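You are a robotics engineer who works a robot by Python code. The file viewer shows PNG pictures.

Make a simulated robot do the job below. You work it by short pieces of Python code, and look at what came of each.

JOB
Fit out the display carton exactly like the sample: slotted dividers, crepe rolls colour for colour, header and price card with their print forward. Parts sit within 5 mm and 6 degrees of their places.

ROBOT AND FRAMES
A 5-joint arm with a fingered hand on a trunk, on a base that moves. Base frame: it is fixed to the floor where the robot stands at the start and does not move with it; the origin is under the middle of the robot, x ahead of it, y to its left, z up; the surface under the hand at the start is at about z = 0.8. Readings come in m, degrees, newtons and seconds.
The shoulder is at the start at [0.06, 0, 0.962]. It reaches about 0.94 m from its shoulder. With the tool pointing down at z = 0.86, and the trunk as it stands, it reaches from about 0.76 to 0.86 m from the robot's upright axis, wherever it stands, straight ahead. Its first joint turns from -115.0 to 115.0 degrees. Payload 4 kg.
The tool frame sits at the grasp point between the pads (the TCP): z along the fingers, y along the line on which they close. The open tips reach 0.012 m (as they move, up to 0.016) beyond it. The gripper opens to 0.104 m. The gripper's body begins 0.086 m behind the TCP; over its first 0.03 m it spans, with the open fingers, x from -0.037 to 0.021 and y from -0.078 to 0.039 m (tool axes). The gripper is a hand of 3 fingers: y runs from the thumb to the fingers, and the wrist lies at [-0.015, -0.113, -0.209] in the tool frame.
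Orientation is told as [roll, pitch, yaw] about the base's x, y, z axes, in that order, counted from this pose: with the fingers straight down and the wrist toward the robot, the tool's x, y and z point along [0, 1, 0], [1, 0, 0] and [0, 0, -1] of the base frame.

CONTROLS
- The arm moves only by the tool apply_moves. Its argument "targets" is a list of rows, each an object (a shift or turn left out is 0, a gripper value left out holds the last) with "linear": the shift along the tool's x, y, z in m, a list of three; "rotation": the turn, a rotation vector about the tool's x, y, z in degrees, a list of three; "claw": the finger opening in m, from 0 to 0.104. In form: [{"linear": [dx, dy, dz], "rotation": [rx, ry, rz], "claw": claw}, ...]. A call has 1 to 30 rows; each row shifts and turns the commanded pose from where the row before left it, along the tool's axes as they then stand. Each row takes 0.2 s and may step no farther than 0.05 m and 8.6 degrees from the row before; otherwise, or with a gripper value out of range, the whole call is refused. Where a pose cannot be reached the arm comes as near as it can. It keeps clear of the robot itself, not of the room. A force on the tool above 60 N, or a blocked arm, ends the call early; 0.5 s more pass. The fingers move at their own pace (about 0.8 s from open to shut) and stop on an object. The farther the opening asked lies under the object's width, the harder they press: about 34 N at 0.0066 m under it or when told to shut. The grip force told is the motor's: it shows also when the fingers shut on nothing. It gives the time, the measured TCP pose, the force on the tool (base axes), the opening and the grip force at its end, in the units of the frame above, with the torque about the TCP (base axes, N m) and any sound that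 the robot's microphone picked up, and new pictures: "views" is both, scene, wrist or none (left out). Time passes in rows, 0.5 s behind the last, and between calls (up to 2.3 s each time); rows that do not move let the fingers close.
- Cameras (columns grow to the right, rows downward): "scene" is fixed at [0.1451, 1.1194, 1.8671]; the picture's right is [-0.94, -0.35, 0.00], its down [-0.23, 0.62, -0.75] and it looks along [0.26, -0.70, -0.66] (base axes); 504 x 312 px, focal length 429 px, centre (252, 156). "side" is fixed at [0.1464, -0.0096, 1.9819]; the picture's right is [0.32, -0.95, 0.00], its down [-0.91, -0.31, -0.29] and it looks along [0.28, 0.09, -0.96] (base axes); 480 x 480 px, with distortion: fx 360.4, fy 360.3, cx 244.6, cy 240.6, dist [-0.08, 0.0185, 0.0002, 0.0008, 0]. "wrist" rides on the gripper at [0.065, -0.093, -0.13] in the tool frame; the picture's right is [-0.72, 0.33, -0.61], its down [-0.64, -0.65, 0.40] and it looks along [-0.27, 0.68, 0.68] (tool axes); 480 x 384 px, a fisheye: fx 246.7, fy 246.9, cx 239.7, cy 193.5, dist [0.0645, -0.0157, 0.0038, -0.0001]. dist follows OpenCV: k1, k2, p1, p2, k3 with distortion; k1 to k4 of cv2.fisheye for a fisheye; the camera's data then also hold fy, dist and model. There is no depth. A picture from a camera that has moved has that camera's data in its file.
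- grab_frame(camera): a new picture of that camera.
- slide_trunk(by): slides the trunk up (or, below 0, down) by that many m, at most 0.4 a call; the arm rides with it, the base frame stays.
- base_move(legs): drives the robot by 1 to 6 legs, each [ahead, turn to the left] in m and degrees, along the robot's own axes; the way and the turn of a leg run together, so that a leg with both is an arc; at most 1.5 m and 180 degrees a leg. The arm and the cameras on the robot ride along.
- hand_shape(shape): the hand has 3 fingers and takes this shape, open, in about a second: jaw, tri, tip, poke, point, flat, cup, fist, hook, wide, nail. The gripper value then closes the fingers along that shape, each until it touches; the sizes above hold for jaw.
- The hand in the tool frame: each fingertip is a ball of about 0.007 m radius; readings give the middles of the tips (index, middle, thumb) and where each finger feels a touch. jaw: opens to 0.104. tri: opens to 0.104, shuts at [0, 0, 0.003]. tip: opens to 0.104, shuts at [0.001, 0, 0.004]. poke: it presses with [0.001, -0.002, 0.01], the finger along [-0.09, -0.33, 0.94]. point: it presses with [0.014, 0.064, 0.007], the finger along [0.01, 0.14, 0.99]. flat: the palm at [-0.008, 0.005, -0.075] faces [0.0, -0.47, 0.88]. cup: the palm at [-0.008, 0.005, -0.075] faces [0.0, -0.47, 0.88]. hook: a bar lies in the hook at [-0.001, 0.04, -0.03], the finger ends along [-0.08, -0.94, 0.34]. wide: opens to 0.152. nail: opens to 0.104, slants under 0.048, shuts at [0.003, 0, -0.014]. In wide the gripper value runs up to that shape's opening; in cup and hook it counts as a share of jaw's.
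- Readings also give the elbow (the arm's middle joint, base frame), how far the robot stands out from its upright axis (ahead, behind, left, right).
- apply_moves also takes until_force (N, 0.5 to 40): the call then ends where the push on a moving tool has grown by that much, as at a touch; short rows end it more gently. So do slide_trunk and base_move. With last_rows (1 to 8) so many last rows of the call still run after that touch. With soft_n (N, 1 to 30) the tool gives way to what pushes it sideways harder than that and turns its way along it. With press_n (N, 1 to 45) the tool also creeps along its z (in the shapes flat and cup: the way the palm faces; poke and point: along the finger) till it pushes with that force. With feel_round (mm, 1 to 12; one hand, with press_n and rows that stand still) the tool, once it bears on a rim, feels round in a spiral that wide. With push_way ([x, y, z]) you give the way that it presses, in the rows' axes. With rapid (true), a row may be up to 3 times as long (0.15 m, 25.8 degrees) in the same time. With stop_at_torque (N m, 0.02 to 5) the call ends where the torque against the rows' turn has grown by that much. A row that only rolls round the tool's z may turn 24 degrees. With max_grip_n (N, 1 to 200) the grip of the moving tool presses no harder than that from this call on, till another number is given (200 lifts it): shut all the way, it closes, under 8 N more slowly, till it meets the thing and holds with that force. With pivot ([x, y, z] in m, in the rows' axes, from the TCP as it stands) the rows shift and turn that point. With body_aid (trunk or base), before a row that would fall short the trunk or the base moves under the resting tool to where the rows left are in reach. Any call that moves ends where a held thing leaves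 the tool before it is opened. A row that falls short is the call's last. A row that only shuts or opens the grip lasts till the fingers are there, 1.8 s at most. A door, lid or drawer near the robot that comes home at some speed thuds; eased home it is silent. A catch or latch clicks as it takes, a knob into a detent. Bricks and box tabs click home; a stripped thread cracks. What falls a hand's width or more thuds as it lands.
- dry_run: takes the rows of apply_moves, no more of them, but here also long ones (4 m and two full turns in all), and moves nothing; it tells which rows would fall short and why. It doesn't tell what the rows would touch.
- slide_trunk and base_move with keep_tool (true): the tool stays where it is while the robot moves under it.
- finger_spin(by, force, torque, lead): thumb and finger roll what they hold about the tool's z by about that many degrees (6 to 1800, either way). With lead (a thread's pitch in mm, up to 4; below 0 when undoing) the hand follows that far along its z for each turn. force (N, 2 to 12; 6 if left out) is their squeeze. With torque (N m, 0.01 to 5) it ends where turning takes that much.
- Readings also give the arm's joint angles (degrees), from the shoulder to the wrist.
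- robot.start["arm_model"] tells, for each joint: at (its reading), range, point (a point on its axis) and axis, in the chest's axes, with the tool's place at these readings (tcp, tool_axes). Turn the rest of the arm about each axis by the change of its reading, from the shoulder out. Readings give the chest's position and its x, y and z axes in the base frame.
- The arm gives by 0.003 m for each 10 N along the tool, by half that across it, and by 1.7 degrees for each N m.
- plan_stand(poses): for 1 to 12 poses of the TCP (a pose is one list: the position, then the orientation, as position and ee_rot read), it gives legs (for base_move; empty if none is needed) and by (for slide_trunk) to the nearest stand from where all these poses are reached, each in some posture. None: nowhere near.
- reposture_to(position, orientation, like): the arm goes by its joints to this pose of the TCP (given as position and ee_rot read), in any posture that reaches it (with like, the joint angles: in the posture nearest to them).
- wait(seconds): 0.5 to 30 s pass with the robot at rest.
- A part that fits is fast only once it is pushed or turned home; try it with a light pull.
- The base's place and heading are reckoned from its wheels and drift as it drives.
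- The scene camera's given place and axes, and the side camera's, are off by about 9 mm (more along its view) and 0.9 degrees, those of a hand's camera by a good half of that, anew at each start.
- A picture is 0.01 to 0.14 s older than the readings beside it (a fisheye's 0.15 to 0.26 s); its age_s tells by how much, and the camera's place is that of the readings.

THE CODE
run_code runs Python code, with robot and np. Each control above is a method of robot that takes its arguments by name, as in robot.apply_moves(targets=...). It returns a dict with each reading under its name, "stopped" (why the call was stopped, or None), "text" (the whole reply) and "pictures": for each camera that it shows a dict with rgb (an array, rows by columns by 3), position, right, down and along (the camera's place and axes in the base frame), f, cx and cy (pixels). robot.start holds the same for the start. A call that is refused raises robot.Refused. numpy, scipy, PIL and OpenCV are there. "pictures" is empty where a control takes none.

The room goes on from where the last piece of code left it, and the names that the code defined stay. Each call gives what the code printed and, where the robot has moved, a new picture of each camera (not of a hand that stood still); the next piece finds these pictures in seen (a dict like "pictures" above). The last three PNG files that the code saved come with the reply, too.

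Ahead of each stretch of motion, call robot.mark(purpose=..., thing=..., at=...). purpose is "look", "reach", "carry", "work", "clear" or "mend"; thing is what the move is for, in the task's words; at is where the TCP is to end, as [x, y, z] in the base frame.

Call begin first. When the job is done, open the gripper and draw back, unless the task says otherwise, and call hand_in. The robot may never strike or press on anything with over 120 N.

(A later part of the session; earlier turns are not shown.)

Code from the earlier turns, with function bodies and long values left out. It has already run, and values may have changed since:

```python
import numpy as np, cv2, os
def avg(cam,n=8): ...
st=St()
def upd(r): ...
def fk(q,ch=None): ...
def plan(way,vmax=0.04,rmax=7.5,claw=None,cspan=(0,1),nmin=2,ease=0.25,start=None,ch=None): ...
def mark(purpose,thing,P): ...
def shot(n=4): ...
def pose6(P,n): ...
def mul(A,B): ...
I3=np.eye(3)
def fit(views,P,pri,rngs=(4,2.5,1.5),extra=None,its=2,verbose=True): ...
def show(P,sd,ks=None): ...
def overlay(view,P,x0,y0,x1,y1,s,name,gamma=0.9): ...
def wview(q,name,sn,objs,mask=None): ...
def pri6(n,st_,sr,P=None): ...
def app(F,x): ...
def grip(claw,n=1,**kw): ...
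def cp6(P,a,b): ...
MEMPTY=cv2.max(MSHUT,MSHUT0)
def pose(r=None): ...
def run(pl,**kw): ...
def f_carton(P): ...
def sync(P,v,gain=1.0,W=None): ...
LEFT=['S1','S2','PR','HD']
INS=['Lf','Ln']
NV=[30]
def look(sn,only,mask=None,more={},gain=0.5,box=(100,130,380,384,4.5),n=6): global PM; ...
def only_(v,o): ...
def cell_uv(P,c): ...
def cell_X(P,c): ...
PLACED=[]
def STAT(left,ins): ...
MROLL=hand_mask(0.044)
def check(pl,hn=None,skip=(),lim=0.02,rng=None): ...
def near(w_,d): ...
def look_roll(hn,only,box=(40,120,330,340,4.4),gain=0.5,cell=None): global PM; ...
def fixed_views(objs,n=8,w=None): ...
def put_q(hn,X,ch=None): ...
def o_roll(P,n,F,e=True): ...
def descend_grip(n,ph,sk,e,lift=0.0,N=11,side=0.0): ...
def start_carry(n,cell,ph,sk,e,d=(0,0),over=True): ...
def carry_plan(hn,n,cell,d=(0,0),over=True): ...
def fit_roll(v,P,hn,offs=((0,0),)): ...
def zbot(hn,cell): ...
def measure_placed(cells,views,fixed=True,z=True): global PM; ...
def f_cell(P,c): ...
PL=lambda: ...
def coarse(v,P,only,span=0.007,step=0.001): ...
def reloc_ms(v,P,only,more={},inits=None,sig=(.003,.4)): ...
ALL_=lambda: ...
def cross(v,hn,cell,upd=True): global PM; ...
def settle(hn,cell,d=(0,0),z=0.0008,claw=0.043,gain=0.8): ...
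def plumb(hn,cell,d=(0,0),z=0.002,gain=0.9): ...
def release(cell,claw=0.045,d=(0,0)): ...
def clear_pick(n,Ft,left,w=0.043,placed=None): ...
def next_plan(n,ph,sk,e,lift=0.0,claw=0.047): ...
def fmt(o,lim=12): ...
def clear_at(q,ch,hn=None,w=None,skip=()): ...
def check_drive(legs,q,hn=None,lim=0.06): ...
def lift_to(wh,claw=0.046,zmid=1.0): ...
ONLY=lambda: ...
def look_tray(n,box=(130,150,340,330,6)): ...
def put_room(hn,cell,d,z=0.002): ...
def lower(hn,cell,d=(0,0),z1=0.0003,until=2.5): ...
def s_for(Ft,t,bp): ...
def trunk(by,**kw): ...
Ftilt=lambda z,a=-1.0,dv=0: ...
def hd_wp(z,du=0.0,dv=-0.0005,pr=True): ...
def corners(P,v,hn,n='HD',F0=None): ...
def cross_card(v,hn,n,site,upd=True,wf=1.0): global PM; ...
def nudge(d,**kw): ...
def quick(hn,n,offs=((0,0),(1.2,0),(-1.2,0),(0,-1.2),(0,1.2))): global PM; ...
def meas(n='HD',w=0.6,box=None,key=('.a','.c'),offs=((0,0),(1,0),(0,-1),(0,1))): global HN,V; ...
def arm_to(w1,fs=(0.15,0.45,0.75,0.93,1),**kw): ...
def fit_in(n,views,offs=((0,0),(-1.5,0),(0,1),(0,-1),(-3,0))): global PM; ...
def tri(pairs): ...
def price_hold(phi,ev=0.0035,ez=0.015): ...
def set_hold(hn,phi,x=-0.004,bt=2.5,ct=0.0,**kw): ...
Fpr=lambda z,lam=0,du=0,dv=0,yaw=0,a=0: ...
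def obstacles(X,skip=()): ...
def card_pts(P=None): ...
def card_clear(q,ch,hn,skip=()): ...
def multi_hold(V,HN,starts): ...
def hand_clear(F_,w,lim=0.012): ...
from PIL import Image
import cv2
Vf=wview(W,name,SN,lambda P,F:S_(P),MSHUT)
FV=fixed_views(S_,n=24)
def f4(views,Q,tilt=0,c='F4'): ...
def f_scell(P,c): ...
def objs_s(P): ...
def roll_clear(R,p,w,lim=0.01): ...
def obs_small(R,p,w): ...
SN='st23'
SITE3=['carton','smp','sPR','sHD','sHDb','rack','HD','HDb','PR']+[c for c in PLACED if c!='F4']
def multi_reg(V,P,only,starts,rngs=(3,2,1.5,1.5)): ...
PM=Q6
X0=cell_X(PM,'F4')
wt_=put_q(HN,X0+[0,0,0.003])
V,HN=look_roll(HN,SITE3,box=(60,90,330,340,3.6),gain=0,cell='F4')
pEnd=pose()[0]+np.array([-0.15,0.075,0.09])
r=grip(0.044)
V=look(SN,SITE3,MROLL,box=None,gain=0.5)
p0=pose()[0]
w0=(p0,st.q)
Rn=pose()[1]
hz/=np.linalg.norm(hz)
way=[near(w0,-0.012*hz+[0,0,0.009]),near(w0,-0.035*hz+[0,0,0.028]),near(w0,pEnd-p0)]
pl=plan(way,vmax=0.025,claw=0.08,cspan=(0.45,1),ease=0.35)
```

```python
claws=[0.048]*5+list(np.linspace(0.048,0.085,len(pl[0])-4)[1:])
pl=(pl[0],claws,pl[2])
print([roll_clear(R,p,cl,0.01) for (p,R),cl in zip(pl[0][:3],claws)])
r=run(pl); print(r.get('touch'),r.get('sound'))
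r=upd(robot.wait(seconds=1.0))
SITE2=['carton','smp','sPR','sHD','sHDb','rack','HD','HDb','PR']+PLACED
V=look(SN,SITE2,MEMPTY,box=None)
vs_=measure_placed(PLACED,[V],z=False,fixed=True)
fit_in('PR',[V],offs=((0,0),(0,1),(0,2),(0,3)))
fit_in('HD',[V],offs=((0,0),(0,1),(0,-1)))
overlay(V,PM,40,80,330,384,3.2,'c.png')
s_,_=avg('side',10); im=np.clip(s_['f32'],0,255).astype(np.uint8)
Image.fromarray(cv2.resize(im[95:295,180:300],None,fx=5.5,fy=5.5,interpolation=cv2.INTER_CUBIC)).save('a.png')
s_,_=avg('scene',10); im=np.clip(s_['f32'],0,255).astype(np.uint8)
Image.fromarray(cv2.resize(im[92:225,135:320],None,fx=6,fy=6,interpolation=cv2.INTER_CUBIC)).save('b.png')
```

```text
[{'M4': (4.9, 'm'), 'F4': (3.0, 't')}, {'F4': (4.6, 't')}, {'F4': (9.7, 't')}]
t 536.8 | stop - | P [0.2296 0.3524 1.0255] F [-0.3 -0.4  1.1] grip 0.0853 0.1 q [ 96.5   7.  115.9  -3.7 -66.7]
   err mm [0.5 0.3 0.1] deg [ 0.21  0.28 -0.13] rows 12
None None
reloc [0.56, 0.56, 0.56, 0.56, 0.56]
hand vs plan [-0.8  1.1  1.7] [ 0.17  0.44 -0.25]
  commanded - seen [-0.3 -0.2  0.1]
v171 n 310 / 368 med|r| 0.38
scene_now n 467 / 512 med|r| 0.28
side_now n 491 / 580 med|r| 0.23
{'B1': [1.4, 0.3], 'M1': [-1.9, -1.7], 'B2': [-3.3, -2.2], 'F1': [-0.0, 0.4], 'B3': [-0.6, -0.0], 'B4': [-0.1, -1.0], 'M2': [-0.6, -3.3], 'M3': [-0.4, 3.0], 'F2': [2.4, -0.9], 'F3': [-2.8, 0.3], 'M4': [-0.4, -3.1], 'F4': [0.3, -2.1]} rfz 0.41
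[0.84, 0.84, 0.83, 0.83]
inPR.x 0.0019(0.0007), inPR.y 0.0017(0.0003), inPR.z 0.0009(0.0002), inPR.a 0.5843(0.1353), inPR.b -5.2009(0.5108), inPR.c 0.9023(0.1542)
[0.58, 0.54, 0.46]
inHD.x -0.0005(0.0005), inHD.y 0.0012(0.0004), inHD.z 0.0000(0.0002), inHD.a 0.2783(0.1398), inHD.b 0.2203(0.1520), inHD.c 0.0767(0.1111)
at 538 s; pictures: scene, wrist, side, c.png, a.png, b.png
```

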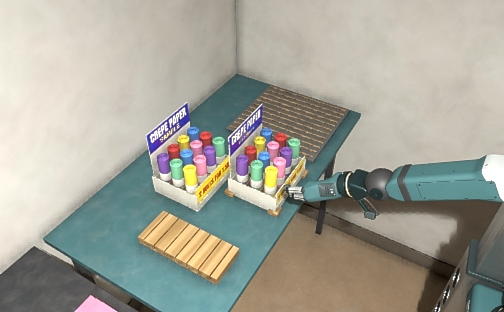

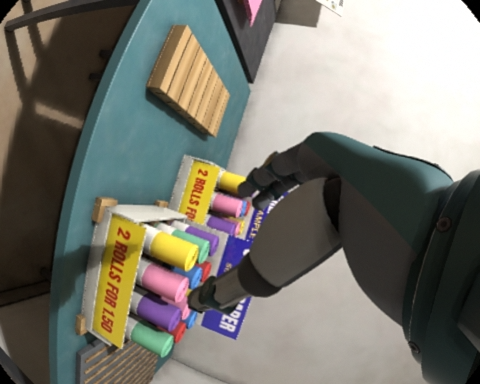

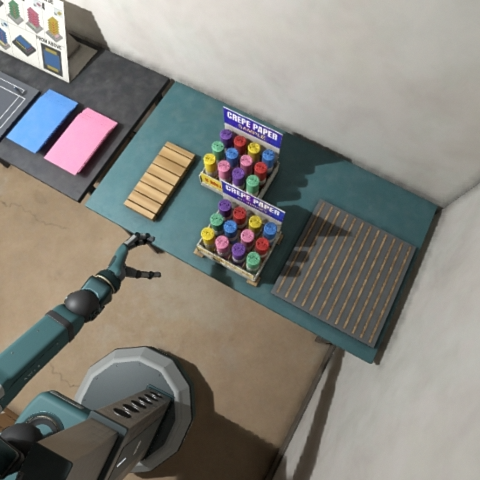

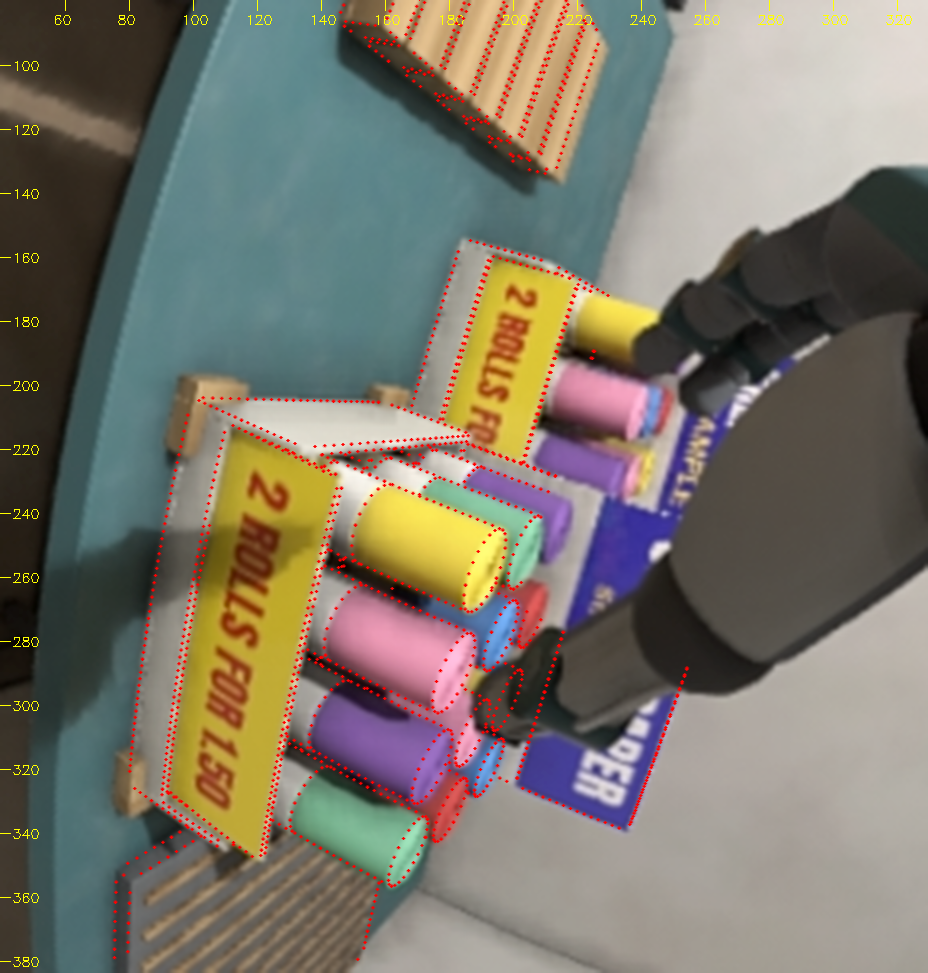

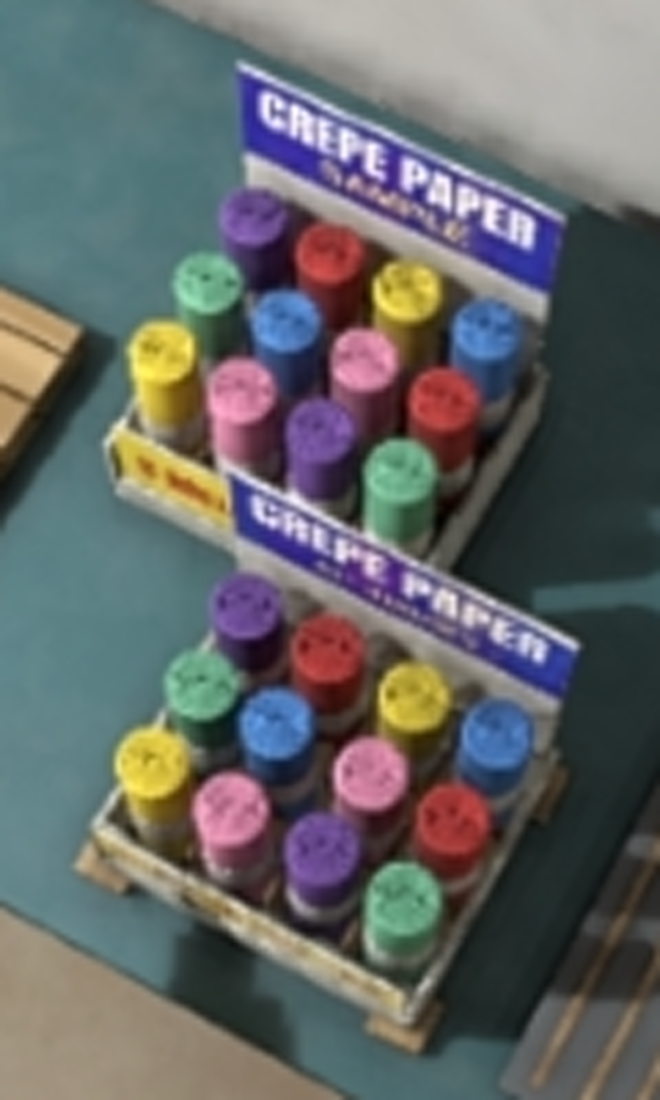

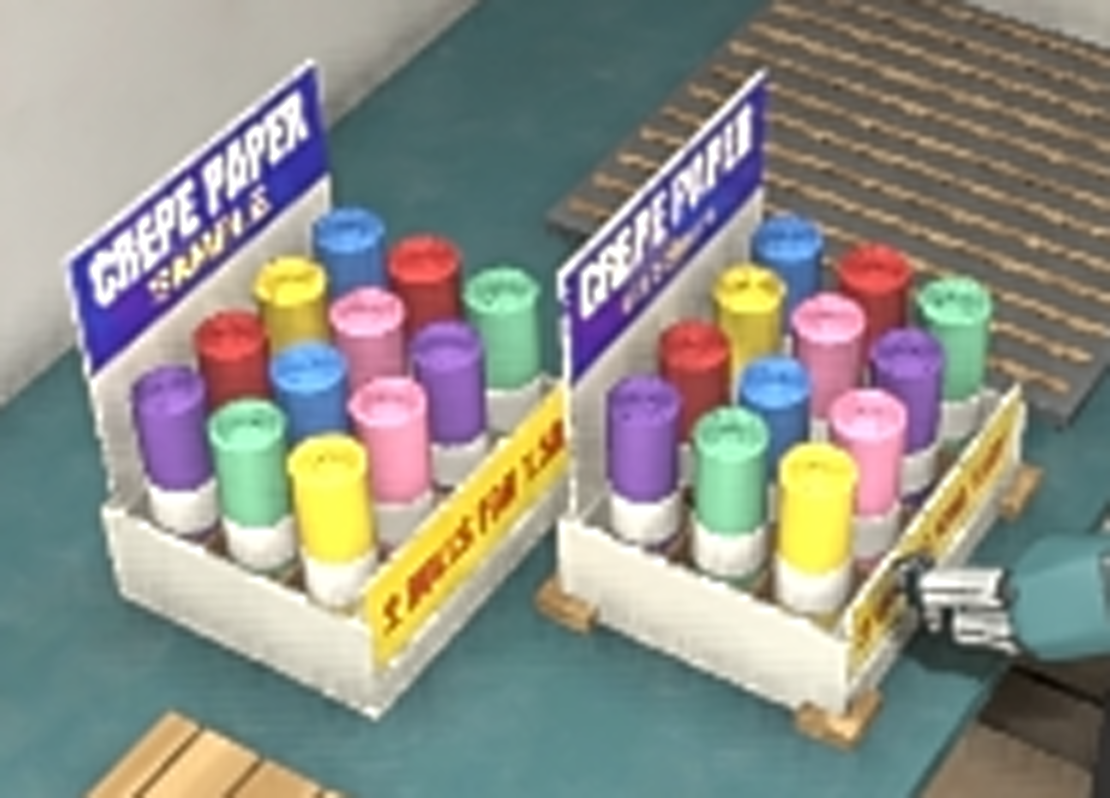

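```python
S_=STAT(list(LEFT),list(INS))
W=shot(24); name='v%d'%NV[0]; NV[0]+=1
m_=MEMPTY
Vg=wview(W,name,SN,lambda P,F:S_(P),m_); Vg['W_']=W; Vg['step']=2; cp6(PM,V['name'],name)
FV2=fixed_views(S_,n=24)
P0=dict(PM)
for k,x in zip(('.x','.y','.z','.a','.b','.c'),(0.0005,0.0005,0,0,-3.3,0)): P0['inPR'+k]=x
ref2=['carton','smp','sPR','F4','F4b','F1','F1b','F2','F2b','F3','F3b']
P0,sd=fit([only_(Vg,ref2)],P0,pri6(name,.002,.4,P0),rngs=(2,1.5,1.5)); show(P0,sd)
P0,sd=fit([only_(Vf,['carton','HD','HDb','smp','sPR','sHD','sHDb'])],P0,pri6(Vf['name'],.002,.4,P0),rngs=(2,1.5)); show(P0,sd)
def card(vs,b0=-3.3):
    Q=dict(P0); Q['inPR.b']=b0
    pri={'inPR.x':(0.0005,0.0003),'inPR.y':(0.0005,0.002),'inPR.z':(0,0.0003),'inPR.a':(0,0.1),'inPR.b':(b0,3),'inPR.c':(0,0.15)}
    Q,sd=fit([only_(v,['PR']) for v in vs],Q,pri,rngs=(2,1.5,1.2),verbose=False)
    F=pose6(Q,'inPR'); print([v['name'] for v in vs],b0,'lean',round(Q['inPR.b'],2),'±',round(sd['inPR.b'],2),'bottom',np.round(F[1]*1e3,1),'centre',np.round(app(F,[0,0,.044])*1e3,1),'top',np.round(app(F,[0,0,.088])*1e3,1),'n',[len(v['m']['w']) if 'm' in v else None for v in vs]); return Q
for vs in ([Vf],[Vg],[FV[0]],[FV[1]],[FV2[0]],[FV2[1]],[Vf,Vg]+FV+FV2):
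    for b0 in(-2,-4.5): Qc=card(vs,b0)
d=np.abs(FV[1]['img']-FV2[1]['img']).max(2); 
Image.fromarray(cv2.resize(np.clip(d[215:290,185:275]*4,0,255).astype(np.uint8),None,fx=9,fy=9,interpolation=cv2.INTER_NEAREST)).save('a.png')
overlay(Vf,Qc,125,105,205,185,10,'b.png'); overlay(Vg,Qc,90,195,170,275,10,'c.png')
```

```text
v172 n 722 / 815 med|r| 0.18
v172.x -0.0039(0.0003), v172.y 0.0008(0.0001), v172.z 0.0025(0.0002), v172.a 0.2611(0.0309), v172.b 0.1427(0.0537), v172.c -0.0007(0.0219)
v163 n 757 / 841 med|r| 0.21
v163.x -0.0017(0.0002), v163.y -0.0007(0.0001), v163.z 0.0024(0.0002), v163.a 0.8792(0.0265), v163.b 0.0432(0.0384), v163.c -0.1958(0.0246)
['v163'] -2 lean -3.39 ± 0.54 bottom [ 0.5  1.2 -0.2] centre [-2.1  1.1 43.7] top [-4.7  1.  87.6] n [None]
['v163'] -4.5 lean -3.02 ± 0.41 bottom [ 0.5 -0.9 -0.4] centre [-1.8 -1.  43.5] top [-4.1 -1.1 87.5] n [None]
['v172'] -2 lean -3.54 ± 0.3 bottom [ 0.7  1.2 -0. ] centre [-2.   1.1 43.9] top [-4.7  1.1 87.8] n [None]
['v172'] -4.5 lean -3.58 ± 0.3 bottom [ 0.7  0.9 -0. ] centre [-2.   0.8 43.9] top [-4.7  0.7 87.8] n [None]
['scene_now'] -2 lean -3.01 ± 0.27 bottom [0.5 0.4 0. ] centre [-1.8  0.4 43.9] top [-4.1  0.4 87.9] n [None]
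['scene_now'] -4.5 lean -4.6 ± 0.27 bottom [ 0.5  1.4 -0. ] centre [-3.   1.4 43.9] top [-6.5  1.4 87.7] n [None]
['side_now'] -2 lean -2.62 ± 0.55 bottom [ 0.5  0.5 -0. ] centre [-1.5  0.5 44. ] top [-3.5  0.5 87.9] n [None]
['side_now'] -4.5 lean -4.5 ± 3.0 bottom [0.5 0.5 0. ] centre [-3.   0.5 43.9] top [-6.4  0.5 87.7] n [None]
['scene_now'] -2 lean -2.96 ± 0.27 bottom [0.5 0.1 0. ] centre [-1.8  0.1 44. ] top [-4.   0.1 87.9] n [None]
['scene_now'] -4.5 lean -4.27 ± 0.27 bottom [0.5 1.  0. ] centre [-2.7  1.  43.9] top [-6.   1.  87.8] n [None]
['side_now'] -2 lean -2.0 ± 3.0 bottom [0.5 0.5 0. ] centre [-1.   0.5 44. ] top [-2.6  0.5 87.9] n [None]
['side_now'] -4.5 lean -4.09 ± 0.73 bottom [0.5 0.5 0. ] centre [-2.6  0.5 43.9] top [-5.8  0.5 87.8] n [None]
['v163', 'v172', 'scene_now', 'side_now', 'scene_now', 'side_now'] -2 lean -3.53 ± 0.19 bottom [ 0.7  1.3 -0. ] centre [-2.   1.2 43.9] top [-4.7  1.1 87.8] n [None, None, None, None, None, None]
['v163', 'v172', 'scene_now', 'side_now', 'scene_now', 'side_now'] -4.5 lean -3.58 ± 0.19 bottom [ 0.6  0.7 -0.1] centre [-2.1  0.5 43.8] top [-4.9  0.4 87.7] n [None, None, None, None, None, None]
at 538 s; pictures: a.png, b.png, c.png
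```

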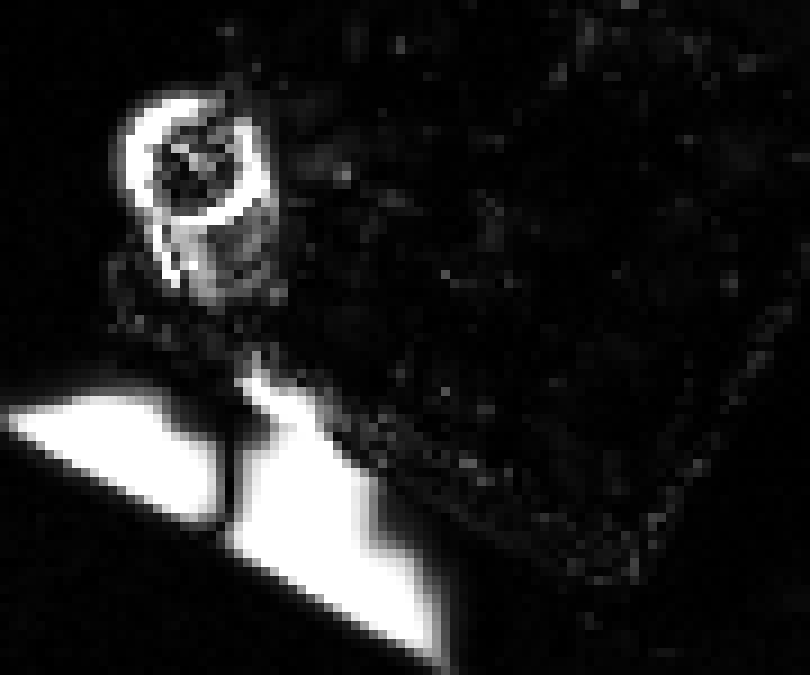

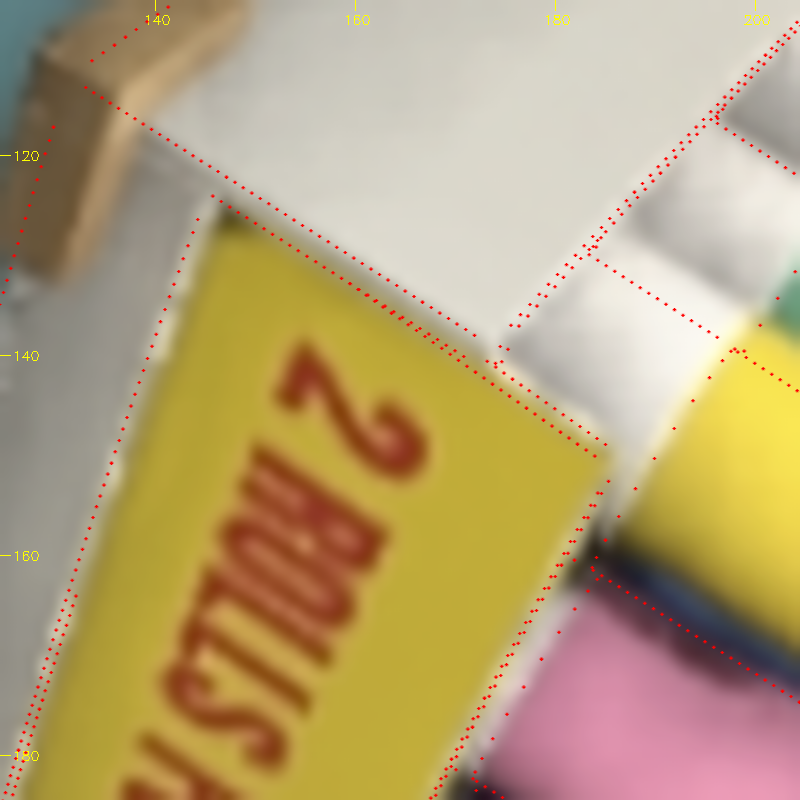

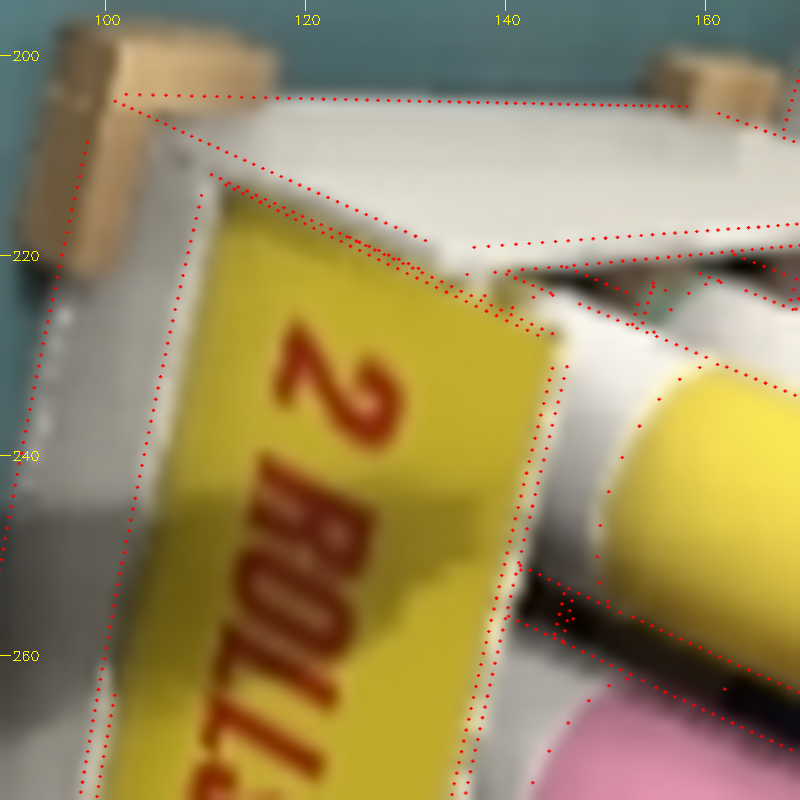

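Request:
hand_in()

```text
Handed in.
```

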